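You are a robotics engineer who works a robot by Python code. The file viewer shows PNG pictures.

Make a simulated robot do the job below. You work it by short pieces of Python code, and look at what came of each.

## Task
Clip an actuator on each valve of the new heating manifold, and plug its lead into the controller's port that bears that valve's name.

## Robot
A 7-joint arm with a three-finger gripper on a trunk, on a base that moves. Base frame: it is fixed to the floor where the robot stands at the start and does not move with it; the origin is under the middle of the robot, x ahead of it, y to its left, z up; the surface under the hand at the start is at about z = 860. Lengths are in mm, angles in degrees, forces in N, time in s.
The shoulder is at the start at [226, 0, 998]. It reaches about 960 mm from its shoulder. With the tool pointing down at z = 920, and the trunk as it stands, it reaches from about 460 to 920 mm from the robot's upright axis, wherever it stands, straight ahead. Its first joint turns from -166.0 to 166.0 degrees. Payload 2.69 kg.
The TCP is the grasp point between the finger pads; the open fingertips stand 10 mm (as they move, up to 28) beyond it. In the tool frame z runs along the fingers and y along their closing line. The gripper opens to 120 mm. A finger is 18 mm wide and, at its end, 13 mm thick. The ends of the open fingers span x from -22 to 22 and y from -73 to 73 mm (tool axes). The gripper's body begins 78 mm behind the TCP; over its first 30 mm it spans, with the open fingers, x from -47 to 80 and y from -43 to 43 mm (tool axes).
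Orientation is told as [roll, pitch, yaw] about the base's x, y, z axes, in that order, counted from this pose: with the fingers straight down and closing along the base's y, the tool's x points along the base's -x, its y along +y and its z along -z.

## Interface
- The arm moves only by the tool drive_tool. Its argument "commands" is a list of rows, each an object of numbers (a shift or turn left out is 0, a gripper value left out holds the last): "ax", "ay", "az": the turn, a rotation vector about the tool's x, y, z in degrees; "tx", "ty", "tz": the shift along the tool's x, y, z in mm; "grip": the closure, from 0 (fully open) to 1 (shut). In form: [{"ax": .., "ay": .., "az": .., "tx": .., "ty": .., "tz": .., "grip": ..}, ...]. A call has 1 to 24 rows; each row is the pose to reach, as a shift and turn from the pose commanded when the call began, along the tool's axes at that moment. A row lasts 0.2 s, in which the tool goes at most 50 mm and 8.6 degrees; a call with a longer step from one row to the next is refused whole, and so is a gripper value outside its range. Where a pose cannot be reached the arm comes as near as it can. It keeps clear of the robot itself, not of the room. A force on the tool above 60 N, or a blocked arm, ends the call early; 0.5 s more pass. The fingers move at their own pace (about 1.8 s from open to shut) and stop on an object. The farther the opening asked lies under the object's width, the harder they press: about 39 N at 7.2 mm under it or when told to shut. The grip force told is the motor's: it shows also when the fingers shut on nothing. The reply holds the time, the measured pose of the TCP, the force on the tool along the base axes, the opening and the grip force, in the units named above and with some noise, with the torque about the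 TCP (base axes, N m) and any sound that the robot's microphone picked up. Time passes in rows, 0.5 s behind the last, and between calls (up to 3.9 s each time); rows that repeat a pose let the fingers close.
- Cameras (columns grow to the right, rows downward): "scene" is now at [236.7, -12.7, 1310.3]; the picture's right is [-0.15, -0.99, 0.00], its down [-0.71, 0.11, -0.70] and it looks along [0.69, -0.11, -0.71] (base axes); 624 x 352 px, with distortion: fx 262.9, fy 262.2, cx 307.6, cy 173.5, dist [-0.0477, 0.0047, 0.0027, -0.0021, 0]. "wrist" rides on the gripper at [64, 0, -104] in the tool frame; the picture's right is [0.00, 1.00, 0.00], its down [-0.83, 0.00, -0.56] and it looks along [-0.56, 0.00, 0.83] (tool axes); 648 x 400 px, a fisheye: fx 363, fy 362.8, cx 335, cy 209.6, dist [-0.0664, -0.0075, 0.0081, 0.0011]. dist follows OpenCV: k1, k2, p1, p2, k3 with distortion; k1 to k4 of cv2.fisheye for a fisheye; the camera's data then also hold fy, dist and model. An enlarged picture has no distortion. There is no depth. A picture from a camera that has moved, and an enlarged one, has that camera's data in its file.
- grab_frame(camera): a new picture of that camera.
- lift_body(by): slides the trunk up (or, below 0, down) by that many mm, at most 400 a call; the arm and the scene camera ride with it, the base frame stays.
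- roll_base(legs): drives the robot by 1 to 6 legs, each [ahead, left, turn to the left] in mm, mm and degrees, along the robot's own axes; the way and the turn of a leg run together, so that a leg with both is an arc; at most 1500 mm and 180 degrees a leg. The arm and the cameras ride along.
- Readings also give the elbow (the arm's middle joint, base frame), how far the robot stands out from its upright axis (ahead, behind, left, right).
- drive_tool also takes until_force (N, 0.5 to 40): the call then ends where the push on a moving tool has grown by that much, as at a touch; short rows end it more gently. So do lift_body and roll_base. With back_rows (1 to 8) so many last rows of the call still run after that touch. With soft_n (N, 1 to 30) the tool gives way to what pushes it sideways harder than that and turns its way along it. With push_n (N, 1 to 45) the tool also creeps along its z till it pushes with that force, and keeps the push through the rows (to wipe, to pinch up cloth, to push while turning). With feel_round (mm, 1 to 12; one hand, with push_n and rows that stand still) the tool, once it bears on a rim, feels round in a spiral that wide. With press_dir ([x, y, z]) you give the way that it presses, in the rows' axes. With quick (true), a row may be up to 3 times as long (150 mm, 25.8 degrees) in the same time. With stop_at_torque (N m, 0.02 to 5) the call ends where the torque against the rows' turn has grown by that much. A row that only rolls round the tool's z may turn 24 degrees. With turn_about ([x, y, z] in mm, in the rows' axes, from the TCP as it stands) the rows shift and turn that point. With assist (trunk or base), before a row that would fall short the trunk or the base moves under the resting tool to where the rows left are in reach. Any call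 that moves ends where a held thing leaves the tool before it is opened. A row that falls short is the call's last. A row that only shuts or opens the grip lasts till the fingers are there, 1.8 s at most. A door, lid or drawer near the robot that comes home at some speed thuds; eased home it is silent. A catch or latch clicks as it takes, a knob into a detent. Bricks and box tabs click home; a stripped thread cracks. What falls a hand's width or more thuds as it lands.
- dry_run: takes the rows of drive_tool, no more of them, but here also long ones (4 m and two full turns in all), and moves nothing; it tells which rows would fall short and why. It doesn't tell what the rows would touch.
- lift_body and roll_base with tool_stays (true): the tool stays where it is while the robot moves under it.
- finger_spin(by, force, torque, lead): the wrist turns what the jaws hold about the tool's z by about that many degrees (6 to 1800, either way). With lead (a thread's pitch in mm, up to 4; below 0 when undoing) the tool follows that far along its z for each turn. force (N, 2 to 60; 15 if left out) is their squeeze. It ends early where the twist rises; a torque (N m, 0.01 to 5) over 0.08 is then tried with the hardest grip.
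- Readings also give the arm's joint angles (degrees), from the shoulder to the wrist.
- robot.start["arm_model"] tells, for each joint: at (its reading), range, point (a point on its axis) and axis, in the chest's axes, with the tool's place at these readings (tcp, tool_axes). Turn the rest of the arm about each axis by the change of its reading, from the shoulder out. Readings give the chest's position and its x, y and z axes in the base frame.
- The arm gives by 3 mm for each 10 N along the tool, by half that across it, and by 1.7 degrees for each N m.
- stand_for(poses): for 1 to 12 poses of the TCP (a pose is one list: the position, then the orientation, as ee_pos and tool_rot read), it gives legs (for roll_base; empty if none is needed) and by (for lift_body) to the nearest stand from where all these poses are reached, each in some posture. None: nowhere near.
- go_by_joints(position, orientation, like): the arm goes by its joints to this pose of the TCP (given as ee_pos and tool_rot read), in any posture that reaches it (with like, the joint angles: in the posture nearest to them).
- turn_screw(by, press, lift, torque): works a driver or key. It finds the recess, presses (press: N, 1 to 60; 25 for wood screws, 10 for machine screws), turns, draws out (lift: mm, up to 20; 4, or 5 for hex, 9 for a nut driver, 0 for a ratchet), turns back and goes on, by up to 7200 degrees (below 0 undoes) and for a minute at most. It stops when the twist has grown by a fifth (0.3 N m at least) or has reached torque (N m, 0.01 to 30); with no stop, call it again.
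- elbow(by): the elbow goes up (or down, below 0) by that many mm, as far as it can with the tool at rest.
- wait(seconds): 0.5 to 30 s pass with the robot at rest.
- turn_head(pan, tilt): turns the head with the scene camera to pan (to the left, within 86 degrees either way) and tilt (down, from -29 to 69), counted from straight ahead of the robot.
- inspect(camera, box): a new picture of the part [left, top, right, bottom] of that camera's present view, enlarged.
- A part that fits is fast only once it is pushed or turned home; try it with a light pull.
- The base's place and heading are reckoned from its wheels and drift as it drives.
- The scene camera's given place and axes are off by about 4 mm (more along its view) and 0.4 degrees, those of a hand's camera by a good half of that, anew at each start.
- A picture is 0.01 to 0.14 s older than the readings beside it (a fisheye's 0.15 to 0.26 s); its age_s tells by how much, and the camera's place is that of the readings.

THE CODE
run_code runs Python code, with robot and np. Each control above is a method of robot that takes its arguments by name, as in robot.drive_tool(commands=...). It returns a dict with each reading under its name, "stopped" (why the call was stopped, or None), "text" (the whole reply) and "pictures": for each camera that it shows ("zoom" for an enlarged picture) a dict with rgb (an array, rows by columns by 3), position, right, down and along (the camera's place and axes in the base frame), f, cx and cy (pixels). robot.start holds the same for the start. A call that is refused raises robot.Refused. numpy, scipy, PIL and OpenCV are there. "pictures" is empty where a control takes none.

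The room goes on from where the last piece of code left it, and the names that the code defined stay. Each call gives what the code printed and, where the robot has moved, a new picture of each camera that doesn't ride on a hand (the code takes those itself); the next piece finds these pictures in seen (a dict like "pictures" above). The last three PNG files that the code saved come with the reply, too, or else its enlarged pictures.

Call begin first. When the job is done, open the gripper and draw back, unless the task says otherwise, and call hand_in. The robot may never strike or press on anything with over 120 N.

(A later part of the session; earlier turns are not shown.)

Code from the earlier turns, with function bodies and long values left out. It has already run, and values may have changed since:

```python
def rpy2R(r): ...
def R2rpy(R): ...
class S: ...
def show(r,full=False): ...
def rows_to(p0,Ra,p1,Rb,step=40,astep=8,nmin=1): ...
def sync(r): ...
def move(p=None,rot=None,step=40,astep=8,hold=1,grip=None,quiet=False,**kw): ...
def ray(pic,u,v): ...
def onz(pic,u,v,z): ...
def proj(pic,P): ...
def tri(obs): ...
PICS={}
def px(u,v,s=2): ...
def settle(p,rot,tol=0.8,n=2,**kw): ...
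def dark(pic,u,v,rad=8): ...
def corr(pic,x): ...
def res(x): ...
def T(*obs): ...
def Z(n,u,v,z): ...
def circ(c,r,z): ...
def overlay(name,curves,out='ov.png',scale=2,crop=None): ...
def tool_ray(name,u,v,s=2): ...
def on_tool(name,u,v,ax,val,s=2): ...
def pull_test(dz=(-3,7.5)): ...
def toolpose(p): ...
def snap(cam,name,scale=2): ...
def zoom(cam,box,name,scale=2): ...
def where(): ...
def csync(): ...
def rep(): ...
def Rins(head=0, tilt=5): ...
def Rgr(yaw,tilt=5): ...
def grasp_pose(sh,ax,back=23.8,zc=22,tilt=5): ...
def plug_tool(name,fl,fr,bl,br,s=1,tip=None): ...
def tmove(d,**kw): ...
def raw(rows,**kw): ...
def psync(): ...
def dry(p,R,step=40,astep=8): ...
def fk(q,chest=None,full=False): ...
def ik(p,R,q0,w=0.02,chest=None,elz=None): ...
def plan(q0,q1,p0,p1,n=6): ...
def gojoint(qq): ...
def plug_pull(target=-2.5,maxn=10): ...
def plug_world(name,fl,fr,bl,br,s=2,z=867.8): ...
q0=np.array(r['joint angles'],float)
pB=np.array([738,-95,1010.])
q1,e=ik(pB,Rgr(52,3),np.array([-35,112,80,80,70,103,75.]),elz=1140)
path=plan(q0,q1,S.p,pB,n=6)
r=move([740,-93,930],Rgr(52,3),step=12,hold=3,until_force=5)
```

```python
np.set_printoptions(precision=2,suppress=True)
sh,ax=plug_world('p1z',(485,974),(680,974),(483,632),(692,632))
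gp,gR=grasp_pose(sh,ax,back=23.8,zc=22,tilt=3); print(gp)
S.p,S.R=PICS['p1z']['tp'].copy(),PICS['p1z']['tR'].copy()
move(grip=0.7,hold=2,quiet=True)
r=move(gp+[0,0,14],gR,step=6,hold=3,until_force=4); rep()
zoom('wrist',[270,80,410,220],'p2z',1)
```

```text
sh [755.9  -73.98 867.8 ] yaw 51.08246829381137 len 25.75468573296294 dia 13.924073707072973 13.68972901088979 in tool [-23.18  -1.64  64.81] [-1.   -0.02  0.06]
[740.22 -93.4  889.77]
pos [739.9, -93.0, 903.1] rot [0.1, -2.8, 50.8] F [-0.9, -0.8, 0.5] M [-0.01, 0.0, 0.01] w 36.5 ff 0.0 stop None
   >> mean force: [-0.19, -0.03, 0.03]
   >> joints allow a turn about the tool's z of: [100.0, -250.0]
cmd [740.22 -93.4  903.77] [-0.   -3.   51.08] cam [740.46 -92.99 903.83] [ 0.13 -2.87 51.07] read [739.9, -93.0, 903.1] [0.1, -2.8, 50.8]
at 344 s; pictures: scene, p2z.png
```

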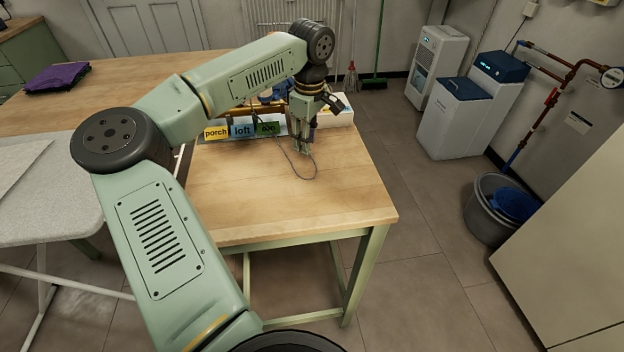

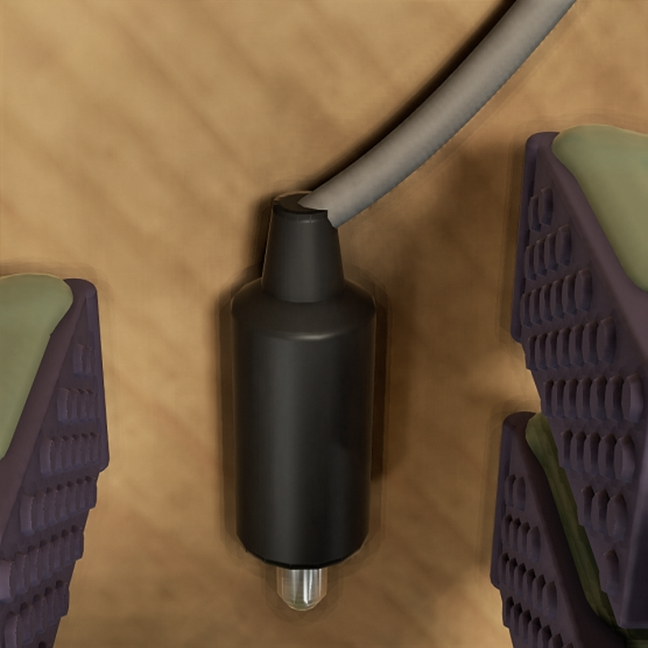

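```python
r=tmove([-0.5,0,9],step=2,hold=1,until_force=3)
if not r['stopped']: r=tmove([0,0,9],step=0.6,hold=1,until_force=3)
rep(); psync()
zoom('wrist',[270,100,410,240],'p2z',1)
r=move(S.p+[0,0,0.3],grip=0.77,hold=2); r=move(grip=0.84,hold=2)
zoom('wrist',[270,100,410,240],'p3z',1)
```

```text
pos [742.3, -91.8, 894.3] rot [0.1, -2.7, 50.8] F [0.1, 0.8, 0.3] M [-0.04, 0.01, -0.01] w 36.5 ff 0.0 stop None
   >> joints allow a turn about the tool's z of: [100.0, -250.0]
pos [741.4, -92.2, 888.7] rot [0.1, -2.7, 50.8] F [-0.6, -0.1, 1.5] M [0.0, 0.03, -0.01] w 36.5 ff 0.1 stop stopped in row 12: the force on the tool changed by as much as was asked; the commanded pose now lies on the row's line, as far along as the tool got
   >> joints allow a turn about the tool's z of: [100.0, -250.0]
   >> stopped in row 12: the force on the tool changed by as much as was asked; the commanded pose now lies on the row's line, as far along as the tool got
cmd [741.4 -92.2 888.7] [ 0.1 -2.7 50.8] cam [741.19 -92.81 890.29] [ 0.13 -2.75 51.11] read [741.4, -92.2, 888.7] [0.1, -2.7, 50.8]
pos [741.4, -92.2, 888.7] rot [0.1, -2.7, 50.8] F [0.0, -0.3, 0.0] M [-0.02, 0.01, 0.02] w 27.3 ff 0.1 stop None
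   >> mean force: [0.06, -0.24, -0.3]
   >> joints allow a turn about the tool's z of: [100.0, -250.0]
pos [741.4, -92.2, 888.7] rot [0.1, -2.7, 50.8] F [0.0, -0.9, -0.5] M [0.03, -0.02, 0.0] w 19.3 ff 0.0 stop None
   >> mean force: [-0.08, -0.08, -0.1]
   >> joints allow a turn about the tool's z of: [100.0, -250.0]
at 350 s; pictures: scene, p2z.png, p3z.png
```

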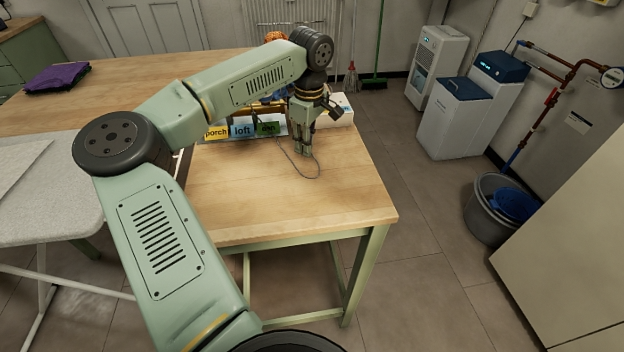

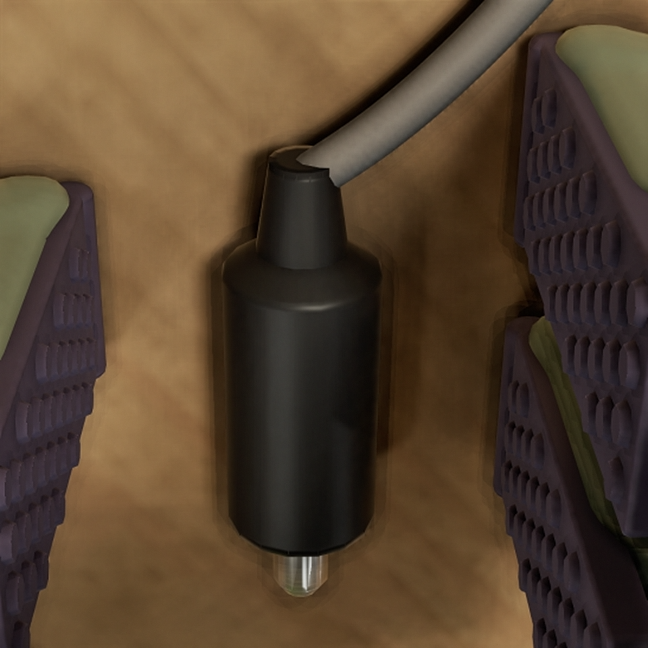

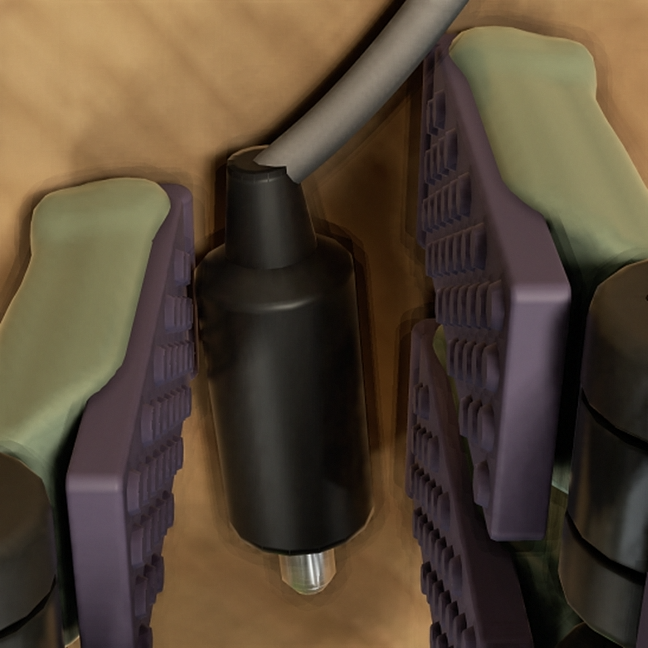

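```python
r=move(grip=1.0,hold=4)
r=move(S.p+[0,0,30],step=5,hold=2)
zoom('wrist',[270,100,410,240],'p4z',1)
r=move([745,-100,1000],step=12,hold=2,until_force=4)
zoom('scene',[190,50,380,210],'zs')
np.set_printoptions(precision=1,suppress=True)
q0=np.array(r['joint angles'],float); print(q0)
p1=np.array([765,-130,1005.])
q1,e=ik(p1,Rins(0,3),np.array([-45,108,91,133,-14,-86,78.]),elz=1120); print(q1,e)
path=plan(q0,q1,S.p,p1,n=6)
for qq in path:
    p,R,pts=fk(qq,full=True); print(qq,p,'z',R[:,2],'x',R[:,0],'wrist',pts[5],'elb',pts[3])
```

```text
pos [741.4, -92.2, 888.6] rot [0.1, -2.7, 50.8] F [0.6, 1.1, 0.1] M [-0.01, 0.01, 0.06] w 14.1 ff 38.5 stop None
   >> mean force: [-0.22, 0.13, 0.07]
   >> joints allow a turn about the tool's z of: [100.0, -250.0]
pos [741.2, -93.3, 919.2] rot [0.1, -2.7, 50.8] F [-0.4, 0.0, -0.9] M [-0.01, -0.02, 0.03] w 14.1 ff 39.3 stop None
   >> mean force: [0.43, 0.11, 0.19]
   >> joints allow a turn about the tool's z of: [100.0, -250.0]
pos [745.3, -99.5, 1000.3] rot [0.1, -2.7, 50.8] F [0.1, 0.3, 0.0] M [0.0, 0.0, 0.01] w 14.1 ff 38.2 stop None
   >> mean force: [-0.61, -0.3, 0.15]
   >> joints allow a turn about the tool's z of: [90.0, -250.0]
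[-32.4 111.3  77.9  81.2  72.8 105.2  76.3]
[-44.5 110.7  95.1 133.7 -13.8 -85.6  72.4] 0.001057526732067932
[-49.8 115.6  80.1  94.5  58.4  73.4  75.7] [ 748.3 -105.  1000.8] z [ 0.2 -0.4 -0.9] x [-0.6 -0.8  0.2] wrist [ 701.3  -21.1 1215.7] elb [ 442.3  224.3 1156.5]
[-63.5 113.9  84.  106.5  43.9  41.6  75. ] [ 751.7 -110.  1001.7] z [ 0.4 -0.7 -0.6] x [-0.4 -0.7  0.5] wrist [ 667.2   51.  1151.1] elb [ 385.7  278.  1144.9]
[-70.1 111.8  90.3 118.9  29.5   9.8  74.4] [ 755.  -115.  1002.5] z [ 0.6 -0.8 -0.3] x [-0.3 -0.5  0.8] wrist [ 622.4   65.6 1074.6] elb [ 354.9  302.9 1129.3]
[-68.9 111.3  94.8 129.7  15.1 -22.   73.7] [ 758.3 -120.  1003.3] z [ 0.8 -0.6 -0.1] x [-0.1 -0.3  1. ] wrist [ 575.4   26.3 1026.4] elb [ 362.1  301.7 1123.8]
[-60.  111.5  95.9 135.7   0.7 -53.8  73.1] [ 761.7 -125.  1004.2] z [ 0.9 -0.4 -0. ] x [-0.  -0.1  1. ] wrist [ 541.4  -42.4 1012.2] elb [ 406.7  274.2 1123.9]
[-44.5 110.7  95.1 133.7 -13.8 -85.6  72.4] [ 765. -130. 1005.] z [ 1.   0.  -0.1] x [ 0.1 -0.   1. ] wrist [ 529.9 -130.  1017.3] elb [ 473.6  212.2 1120. ]
at 357 s; pictures: scene, p4z.png, zs.png
```

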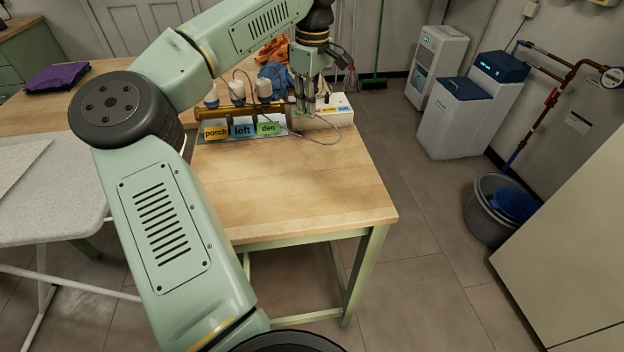

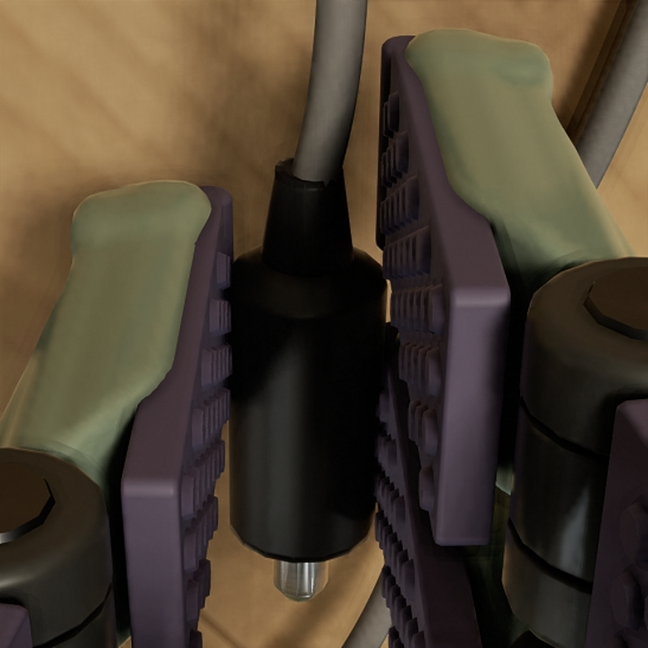

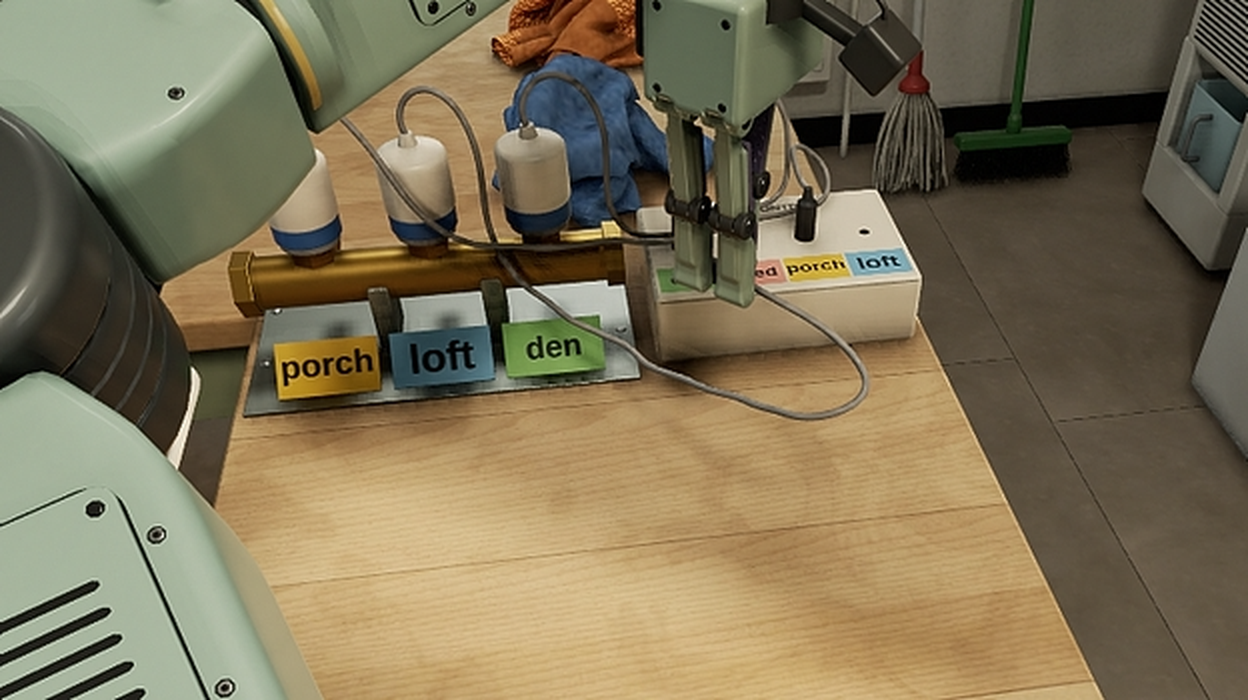

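```python
for qq in path:
    r=gojoint(qq)
    if r['stopped'] or np.abs(np.array(r['joint angles'])-qq).max()>25: print('off plan'); break
psync()
snap('wrist','i0')
r=move([790,-190,990],Rins(0,3),step=6,hold=2,until_force=3)
snap('wrist','i1')
zoom('scene',[220,40,400,170],'zs')
```

```text
[748.8, -105.6, 1000.2] [-48.5, 110.7, 76.0, 94.5, 63.6, 77.7, 73.2] [-0.1, -0.2, -0.1] 14.1 None
[751.4, -110.1, 1001.6] [-63.0, 112.4, 83.2, 106.3, 46.2, 42.6, 73.4] [-0.4, 0.6, -0.6] 14.1 None
[755.2, -116.1, 1003.7] [-69.8, 111.3, 90.2, 118.7, 30.1, 10.0, 74.2] [0.5, 0.0, 0.3] 14.1 None
[759.3, -119.9, 1004.9] [-68.7, 111.5, 94.8, 129.5, 15.5, -21.8, 73.0] [-0.6, 0.4, -0.5] 14.1 None
[762.5, -125.7, 1003.6] [-59.8, 111.2, 95.7, 135.6, 0.3, -53.8, 73.3] [-0.7, -0.2, -0.3] 14.1 None
[763.0, -129.1, 1004.2] [-44.2, 109.7, 95.2, 133.7, -13.2, -86.3, 73.3] [-0.2, 0.0, -0.5] 14.1 None
pos [789.5, -188.8, 989.0] rot [5.0, 86.8, -175.4] F [0.1, -0.3, 0.0] M [-0.01, 0.01, 0.03] w 14.1 ff 38.6 stop None
   >> mean force: [0.22, 0.66, -0.13]
   >> joints allow a turn about the tool's z of: [110.0, -340.0]
at 369 s; pictures: scene, i0.png, i1.png, zs.png
```

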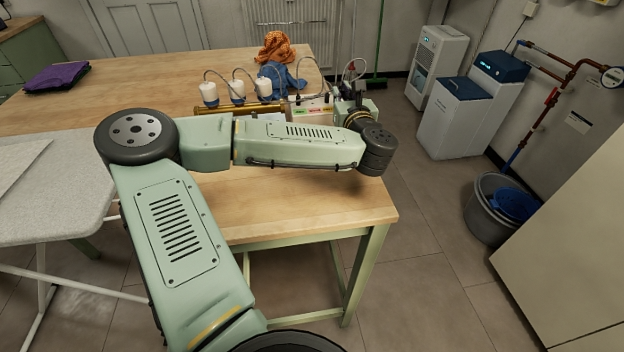

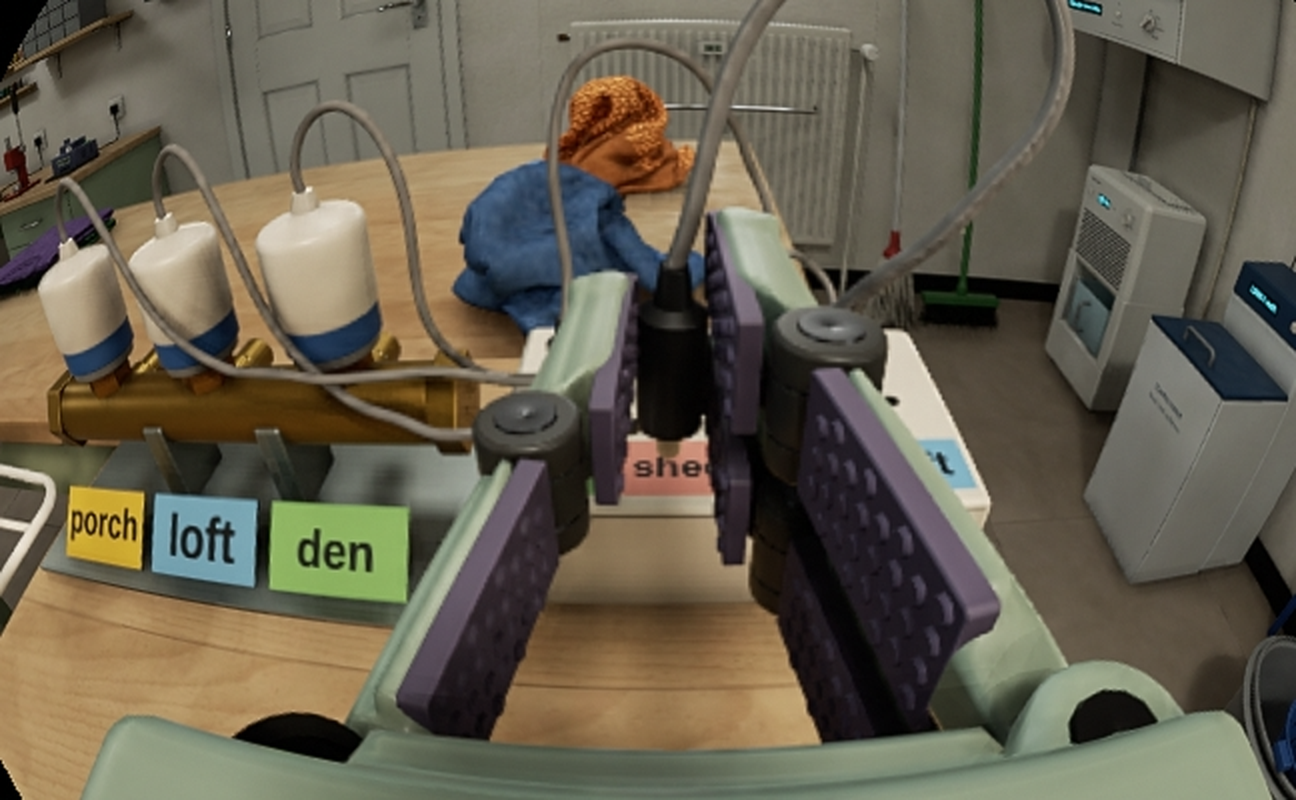

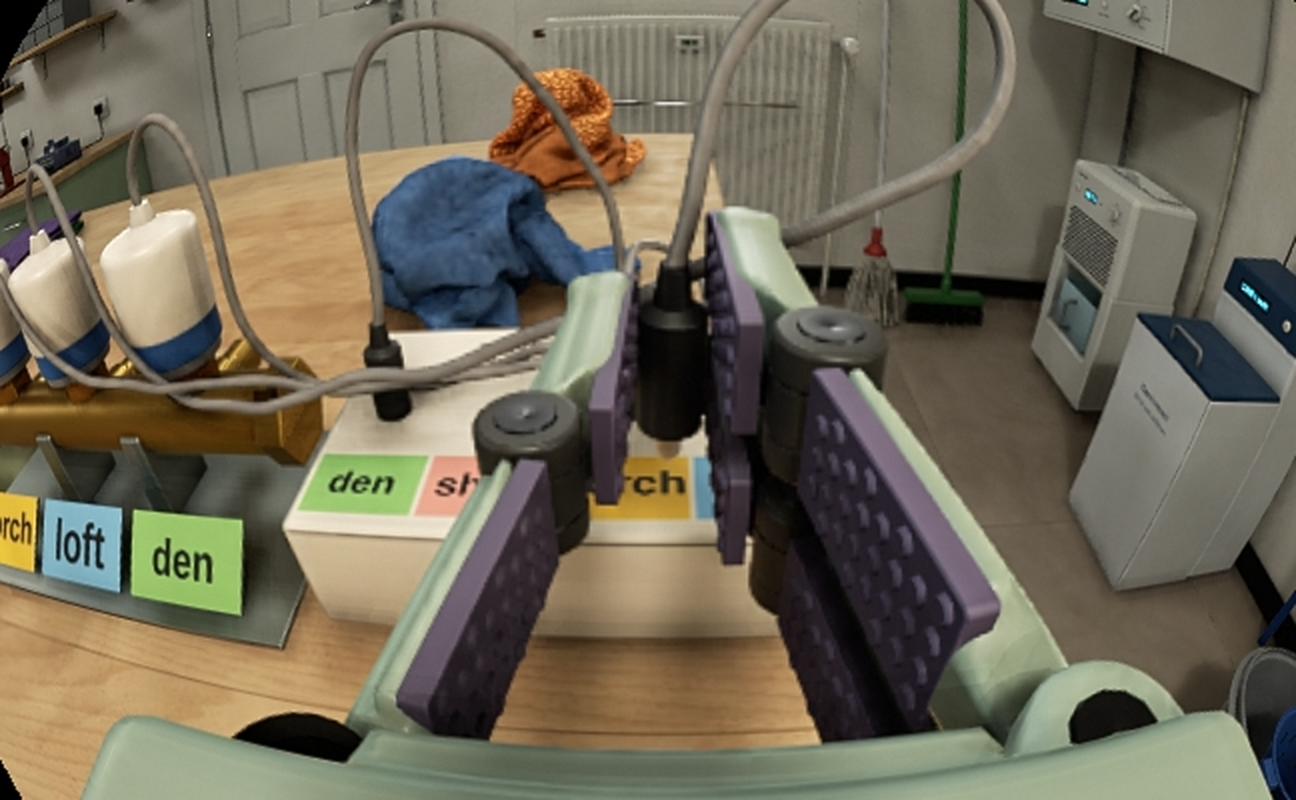

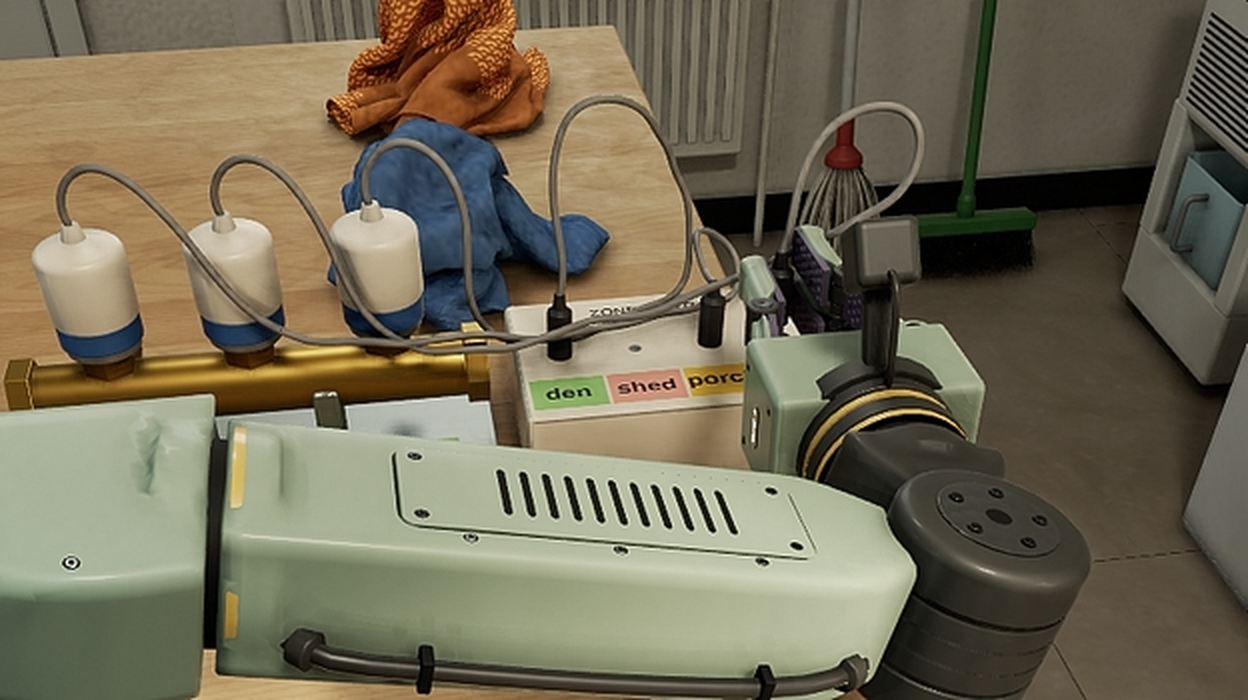

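```python
r=move([835,-218,970],Rins(0,3),step=5,hold=2,until_force=3)
snap('wrist','i1')
if not r['stopped']:
    r=move([865,-218,955],Rins(0,3),step=3,hold=2,until_force=3)
    snap('wrist','i2')
zoom('scene',[220,40,400,170],'zs')
```

```text
pos [835.6, -218.8, 970.4] rot [5.0, 86.9, -175.3] F [-0.1, 0.3, 0.1] M [0.02, 0.03, 0.02] w 14.1 ff 38.7 stop None
   >> mean force: [0.15, -0.1, -0.09]
   >> joints allow a turn about the tool's z of: [110.0, -330.0]
pos [865.5, -218.9, 954.7] rot [4.9, 86.8, -175.6] F [-0.2, 0.4, -0.2] M [0.0, 0.04, -0.02] w 14.1 ff 38.8 stop None
   >> mean force: [0.06, 0.03, -0.2]
   >> joints allow a turn about the tool's z of: [120.0, -360.0]
at 375 s; pictures: scene, i1.png, i2.png, zs.png
```

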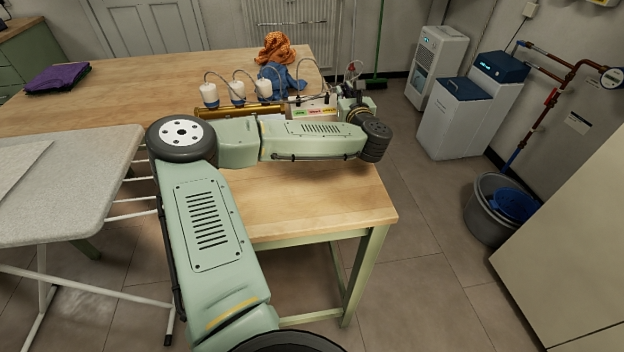

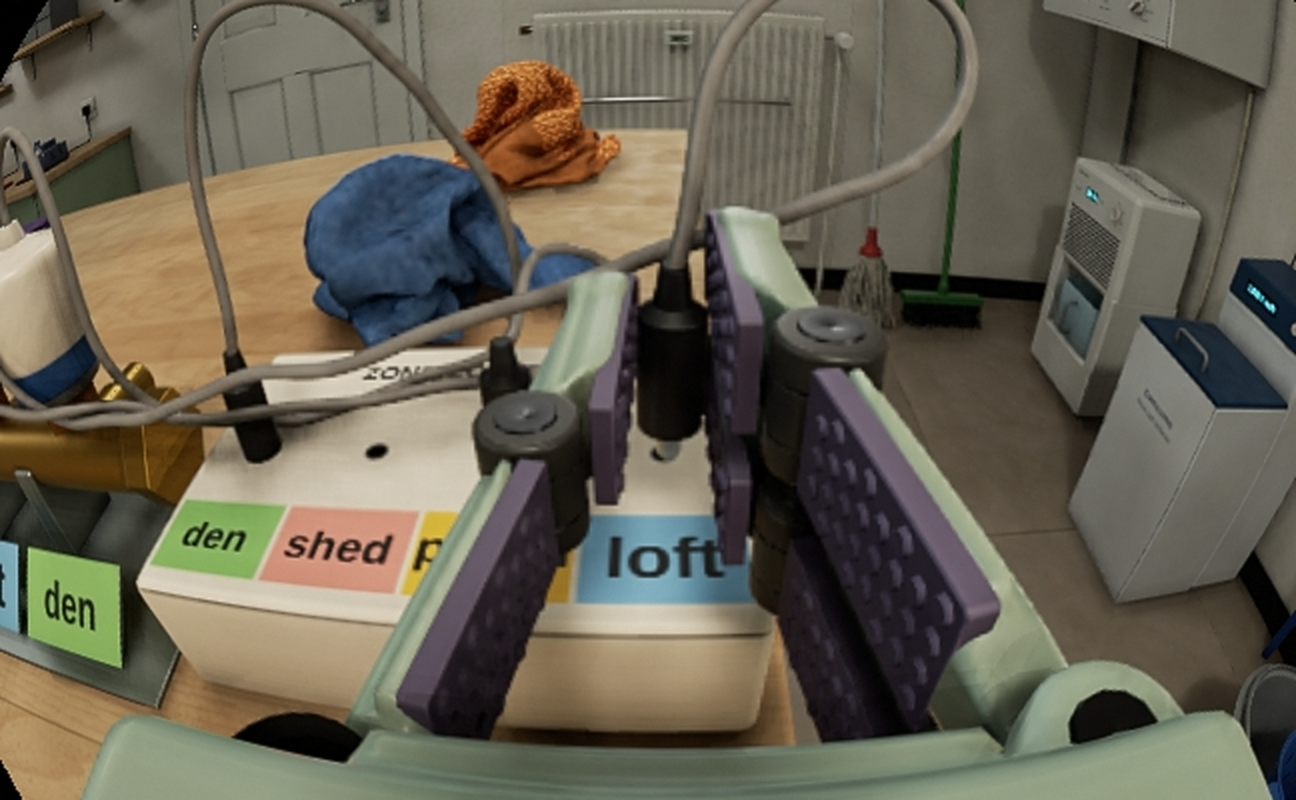

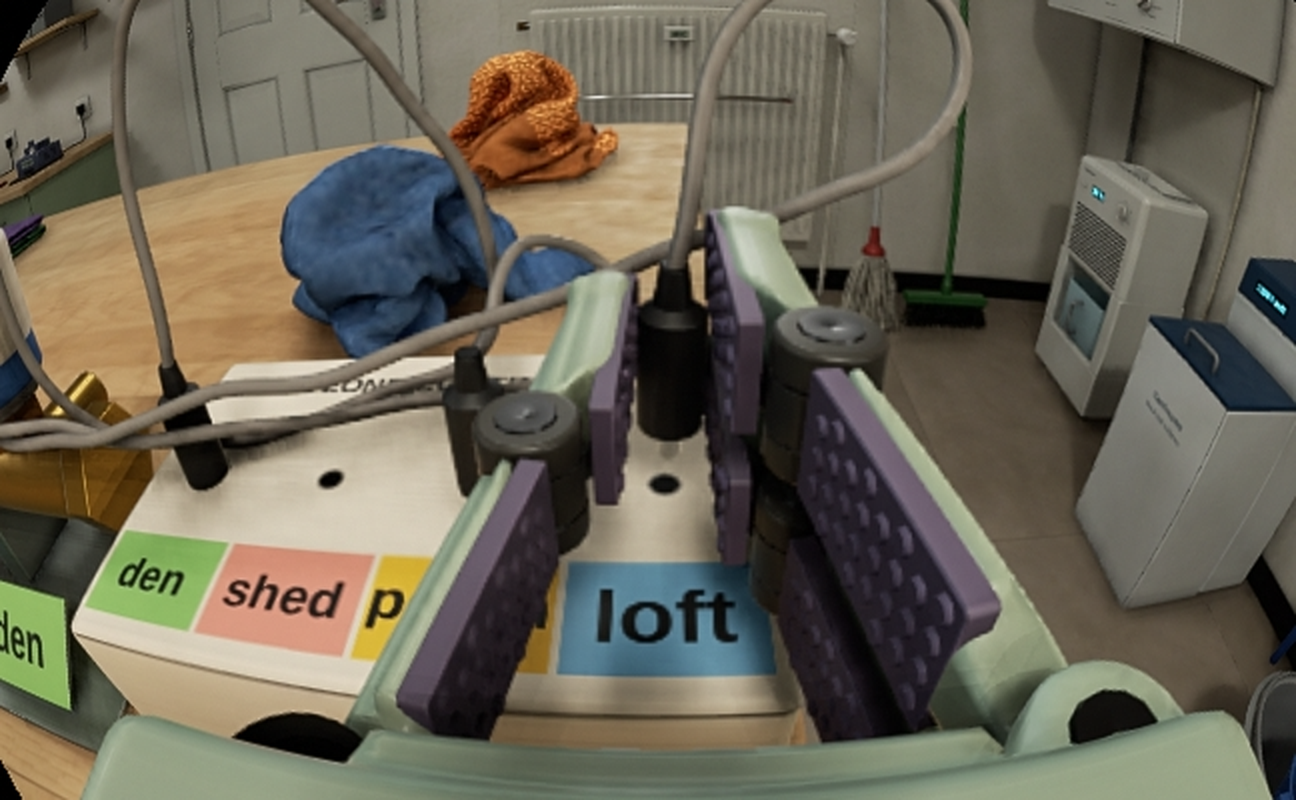

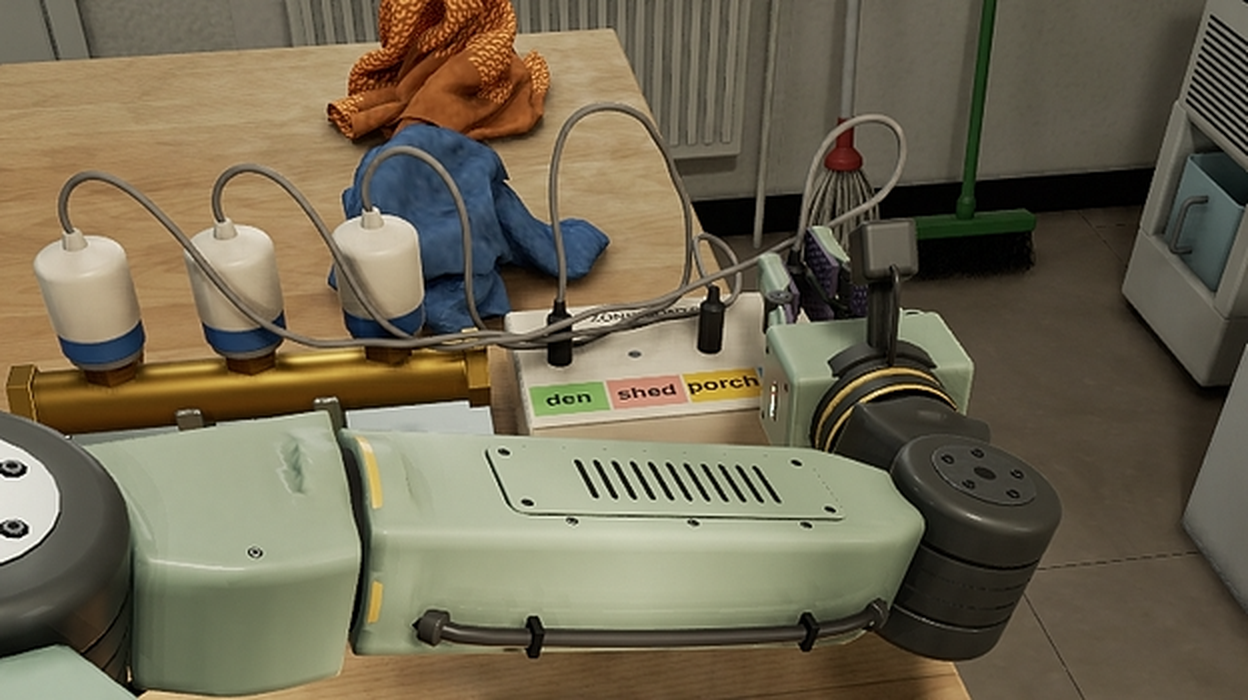

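```python
r=move([866.5,-217.2,946],Rins(0,3),step=2,hold=3,until_force=3); rep()
zoom('wrist',[290,180,380,270],'i6z',2)
```

```text
pos [867.1, -217.2, 944.7] rot [4.9, 86.8, -175.5] F [-0.3, 0.4, -1.1] M [-0.02, -0.02, 0.04] w 14.1 ff 38.3 stop None
   >> mean force: [0.09, -0.07, -0.14]
   >> joints allow a turn about the tool's z of: [120.0, -330.0]
cmd [ 866.5 -217.2  946. ] [  0.  87. 180.] cam [ 866.8 -218.2  946.6] [   9.4   86.8 -171. ] read [867.1, -217.2, 944.7] [4.9, 86.8, -175.5]
at 377 s; pictures: scene, i6z.png
```

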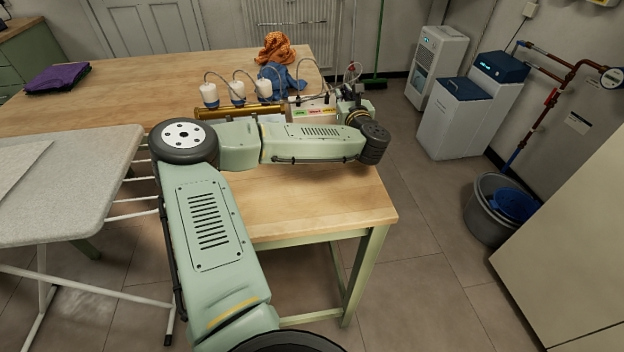

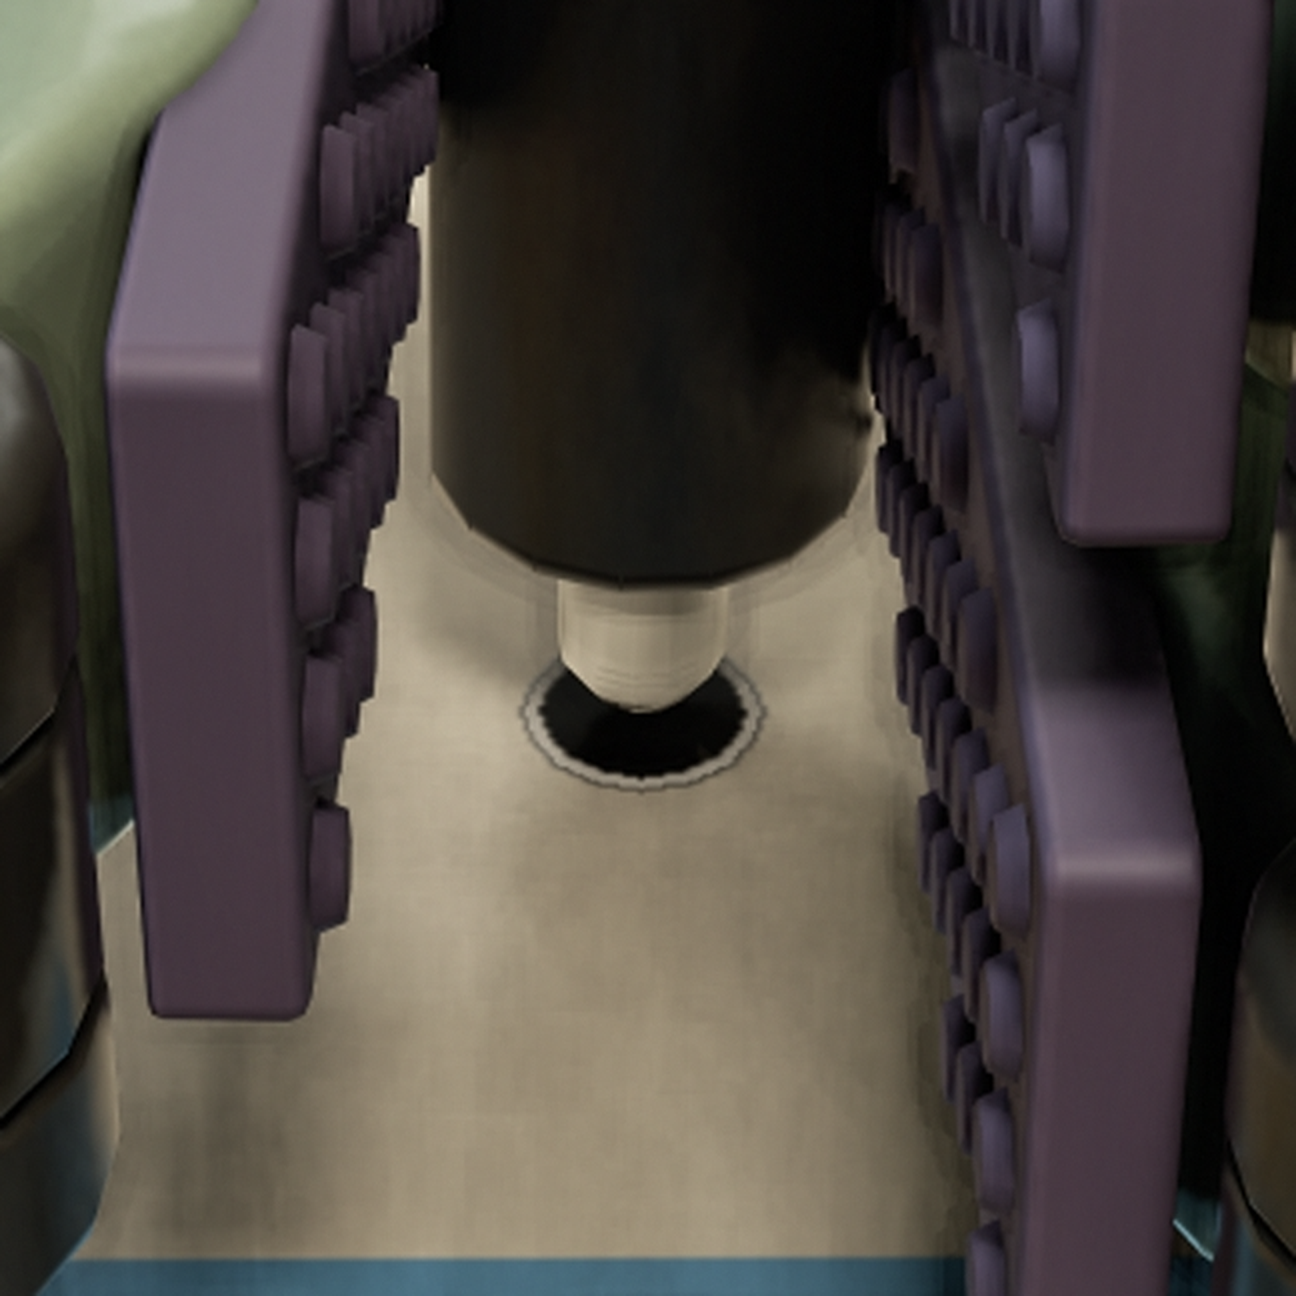

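```python
r=move(S.p+[1.5,0,-1],step=1,hold=1,quiet=True)
r=move(S.p+[0,0,-6.2],step=0.5,hold=2,until_force=6); rep()
zoom('wrist',[290,180,380,270],'i6z',1)
```

```text
pos [867.7, -217.4, 941.6] rot [5.8, 86.7, -174.6] F [-0.2, -0.7, -0.6] M [-0.04, 0.01, -0.01] w 14.1 ff 39.0 stop stopped in row 14: the force on the tool changed by as much as was asked; the commanded pose now lies on the row's line, as far along as the tool got
   >> joints allow a turn about the tool's z of: [120.0, -330.0]
   >> stopped in row 14: the force on the tool changed by as much as was asked; the commanded pose now lies on the row's line, as far along as the tool got
cmd [ 867.7 -217.4  941.6] [   5.8   86.7 -174.6] cam [ 867.  -218.4  941.8] [  10.6   86.8 -169.6] read [867.7, -217.4, 941.6] [5.8, 86.7, -174.6]
at 381 s; pictures: scene, i6z.png
```

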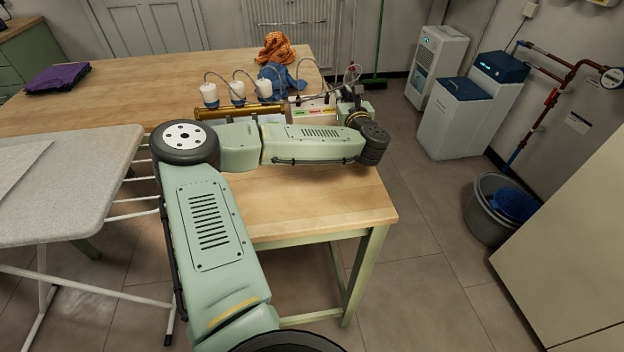

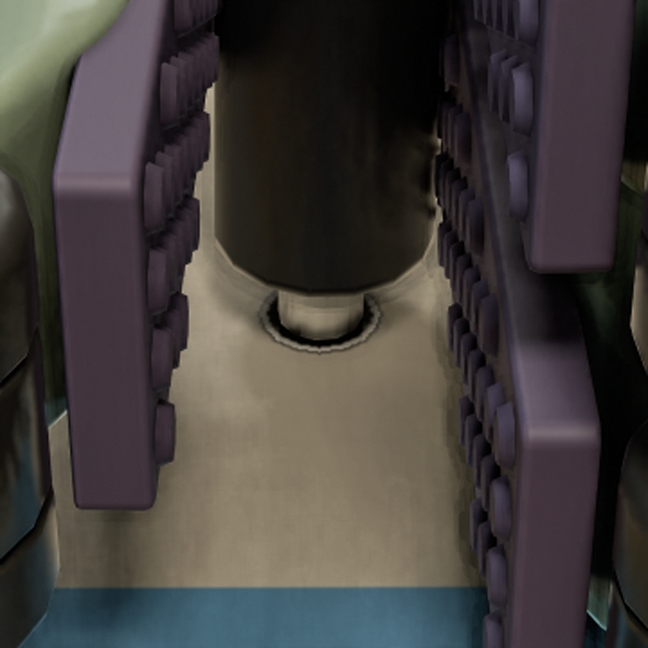

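```python
psync()
r=move(S.p+[0,0,-12],Rins(0,3),step=0.6,hold=2,until_force=15); rep()
zoom('wrist',[290,180,380,270],'i6z',1)
if 'snap' in r['text']:
    r=move(S.p+[0,0,3.5],step=0.8,hold=3)
    f=plug_pull()
    zoom('wrist',[290,180,380,270],'i7z',1)
```

```text
pos [867.7, -217.3, 933.8] rot [-2.6, 87.9, 177.0] F [-0.5, -0.4, 9.9] M [-0.02, -0.18, 0.0] w 14.1 ff 38.7 stop None
   >> mean force: [-1.71, -0.87, 9.03]
   >> joints allow a turn about the tool's z of: [120.0, -330.0]
   >> heard: snap
cmd [ 867.3 -217.9  929.7] [  0.  87. 180.] cam [ 867.6 -218.5  935.6] [   1.6   87.8 -178.8] read [867.7, -217.3, 933.8] [-2.6, 87.9, 177.0]
pos [867.9, -217.4, 933.9] rot [-2.6, 87.4, 176.9] F [-2.3, 0.2, 3.9] M [-0.02, -0.07, -0.02] w 14.1 ff 39.0 stop None
   >> mean force: [-2.3, 0.44, 4.24]
   >> joints allow a turn about the tool's z of: [120.0, -330.0]
[868.0, -217.3, 934.0] [-1.96, -0.99, 2.89] []
[868.0, -217.3, 934.0] [-1.55, -1.12, 2.54] []
[868.1, -217.3, 934.1] [-2.38, 0.28, 0.82] []
[868.1, -217.4, 934.1] [-2.67, 0.74, -1.5] []
[868.2, -217.3, 934.2] [-2.58, -0.9, -1.8] []
[868.2, -217.2, 934.2] [-2.63, -1.13, -3.07] []
at 394 s; pictures: scene, i6z.png, i7z.png
```

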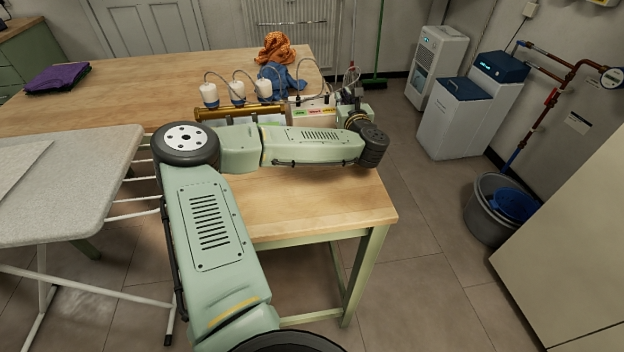

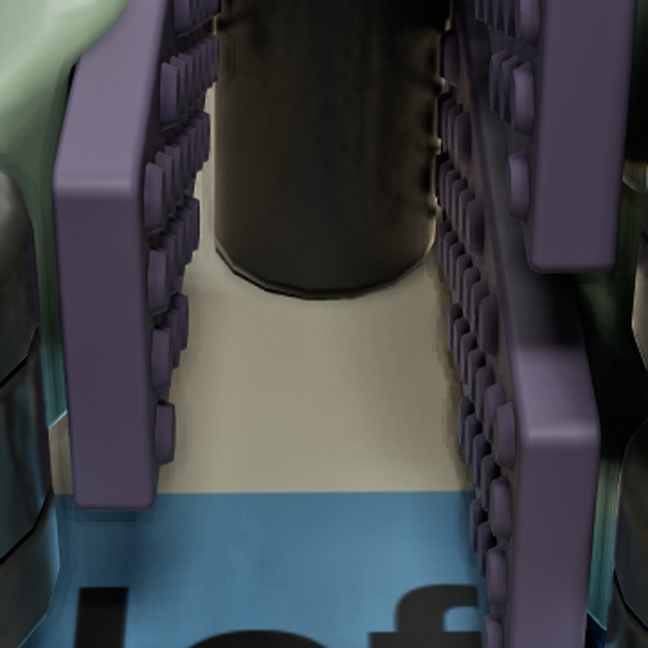

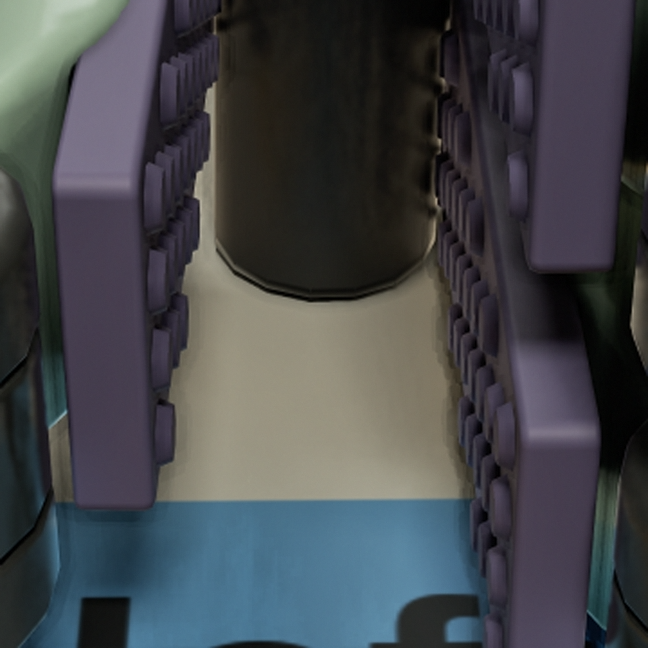

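```python
r=move(S.p+[-0.4,0,-4.5],step=0.8,hold=3)
r=move(S.p+[0,0,2.3],step=0.8,hold=2)
r=move(grip=0.82,hold=4)
r=move(S.p+[-20,0,4],step=4,hold=1,until_force=4)
if not r['stopped']: r=move(S.p+[-70,0,15],step=8,hold=2,until_force=4)
if not r['stopped']:
    r=move([750,-155,955],Rins(0,3),step=10,hold=2,grip=0.0)
    r=move(grip=0.0,hold=4)
    snap('wrist','f0')
    zoom('wrist',[235,80,435,200],'f1',2)
```

```text
pos [867.9, -217.2, 934.0] rot [-0.3, 87.4, 179.2] F [0.4, -3.5, 2.6] M [-0.1, -0.08, -0.04] w 14.1 ff 38.8 stop None
   >> mean force: [-0.08, -2.78, 2.12]
   >> joints allow a turn about the tool's z of: [120.0, -330.0]
pos [868.0, -217.2, 934.1] rot [-0.4, 87.3, 179.1] F [0.8, -2.5, -0.8] M [-0.1, -0.04, -0.06] w 14.1 ff 38.9 stop None
   >> mean force: [0.11, -2.85, -0.2]
   >> joints allow a turn about the tool's z of: [120.0, -330.0]
pos [867.6, -216.8, 934.6] rot [-0.3, 87.2, 179.6] F [0.9, -0.2, 0.0] M [0.02, -0.04, -0.03] w 21.7 ff 0.1 stop None
   >> mean force: [-0.16, -0.54, -0.04]
   >> joints allow a turn about the tool's z of: [120.0, -330.0]
pos [847.1, -217.9, 939.2] rot [-0.3, 87.2, 179.6] F [0.0, -0.4, -0.7] M [-0.01, -0.01, 0.02] w 21.7 ff 0.0 stop None
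   >> joints allow a turn about the tool's z of: [120.0, -330.0]
pos [777.5, -216.4, 954.1] rot [-0.4, 87.3, 179.3] F [0.1, -0.3, -0.1] M [0.0, -0.01, -0.02] w 21.7 ff 0.0 stop None
   >> mean force: [-0.09, -0.77, 0.04]
   >> joints allow a turn about the tool's z of: [120.0, -330.0]
pos [750.7, -155.0, 955.0] rot [-1.0, 87.2, 178.8] F [0.5, -0.5, -0.4] M [-0.03, 0.02, -0.01] w 119.8 ff 0.2 stop None
   >> mean force: [-0.58, 0.05, 0.01]
   >> joints allow a turn about the tool's z of: [120.0, -330.0]
pos [750.8, -154.7, 954.8] rot [-0.8, 87.2, 179.0] F [-0.7, 0.1, -0.9] M [0.03, 0.0, -0.02] w 119.8 ff 0.1 stop None
   >> mean force: [-0.26, 0.13, 0.09]
   >> joints allow a turn about the tool's z of: [120.0, -330.0]
at 406 s; pictures: scene, f0.png, f1.png
```

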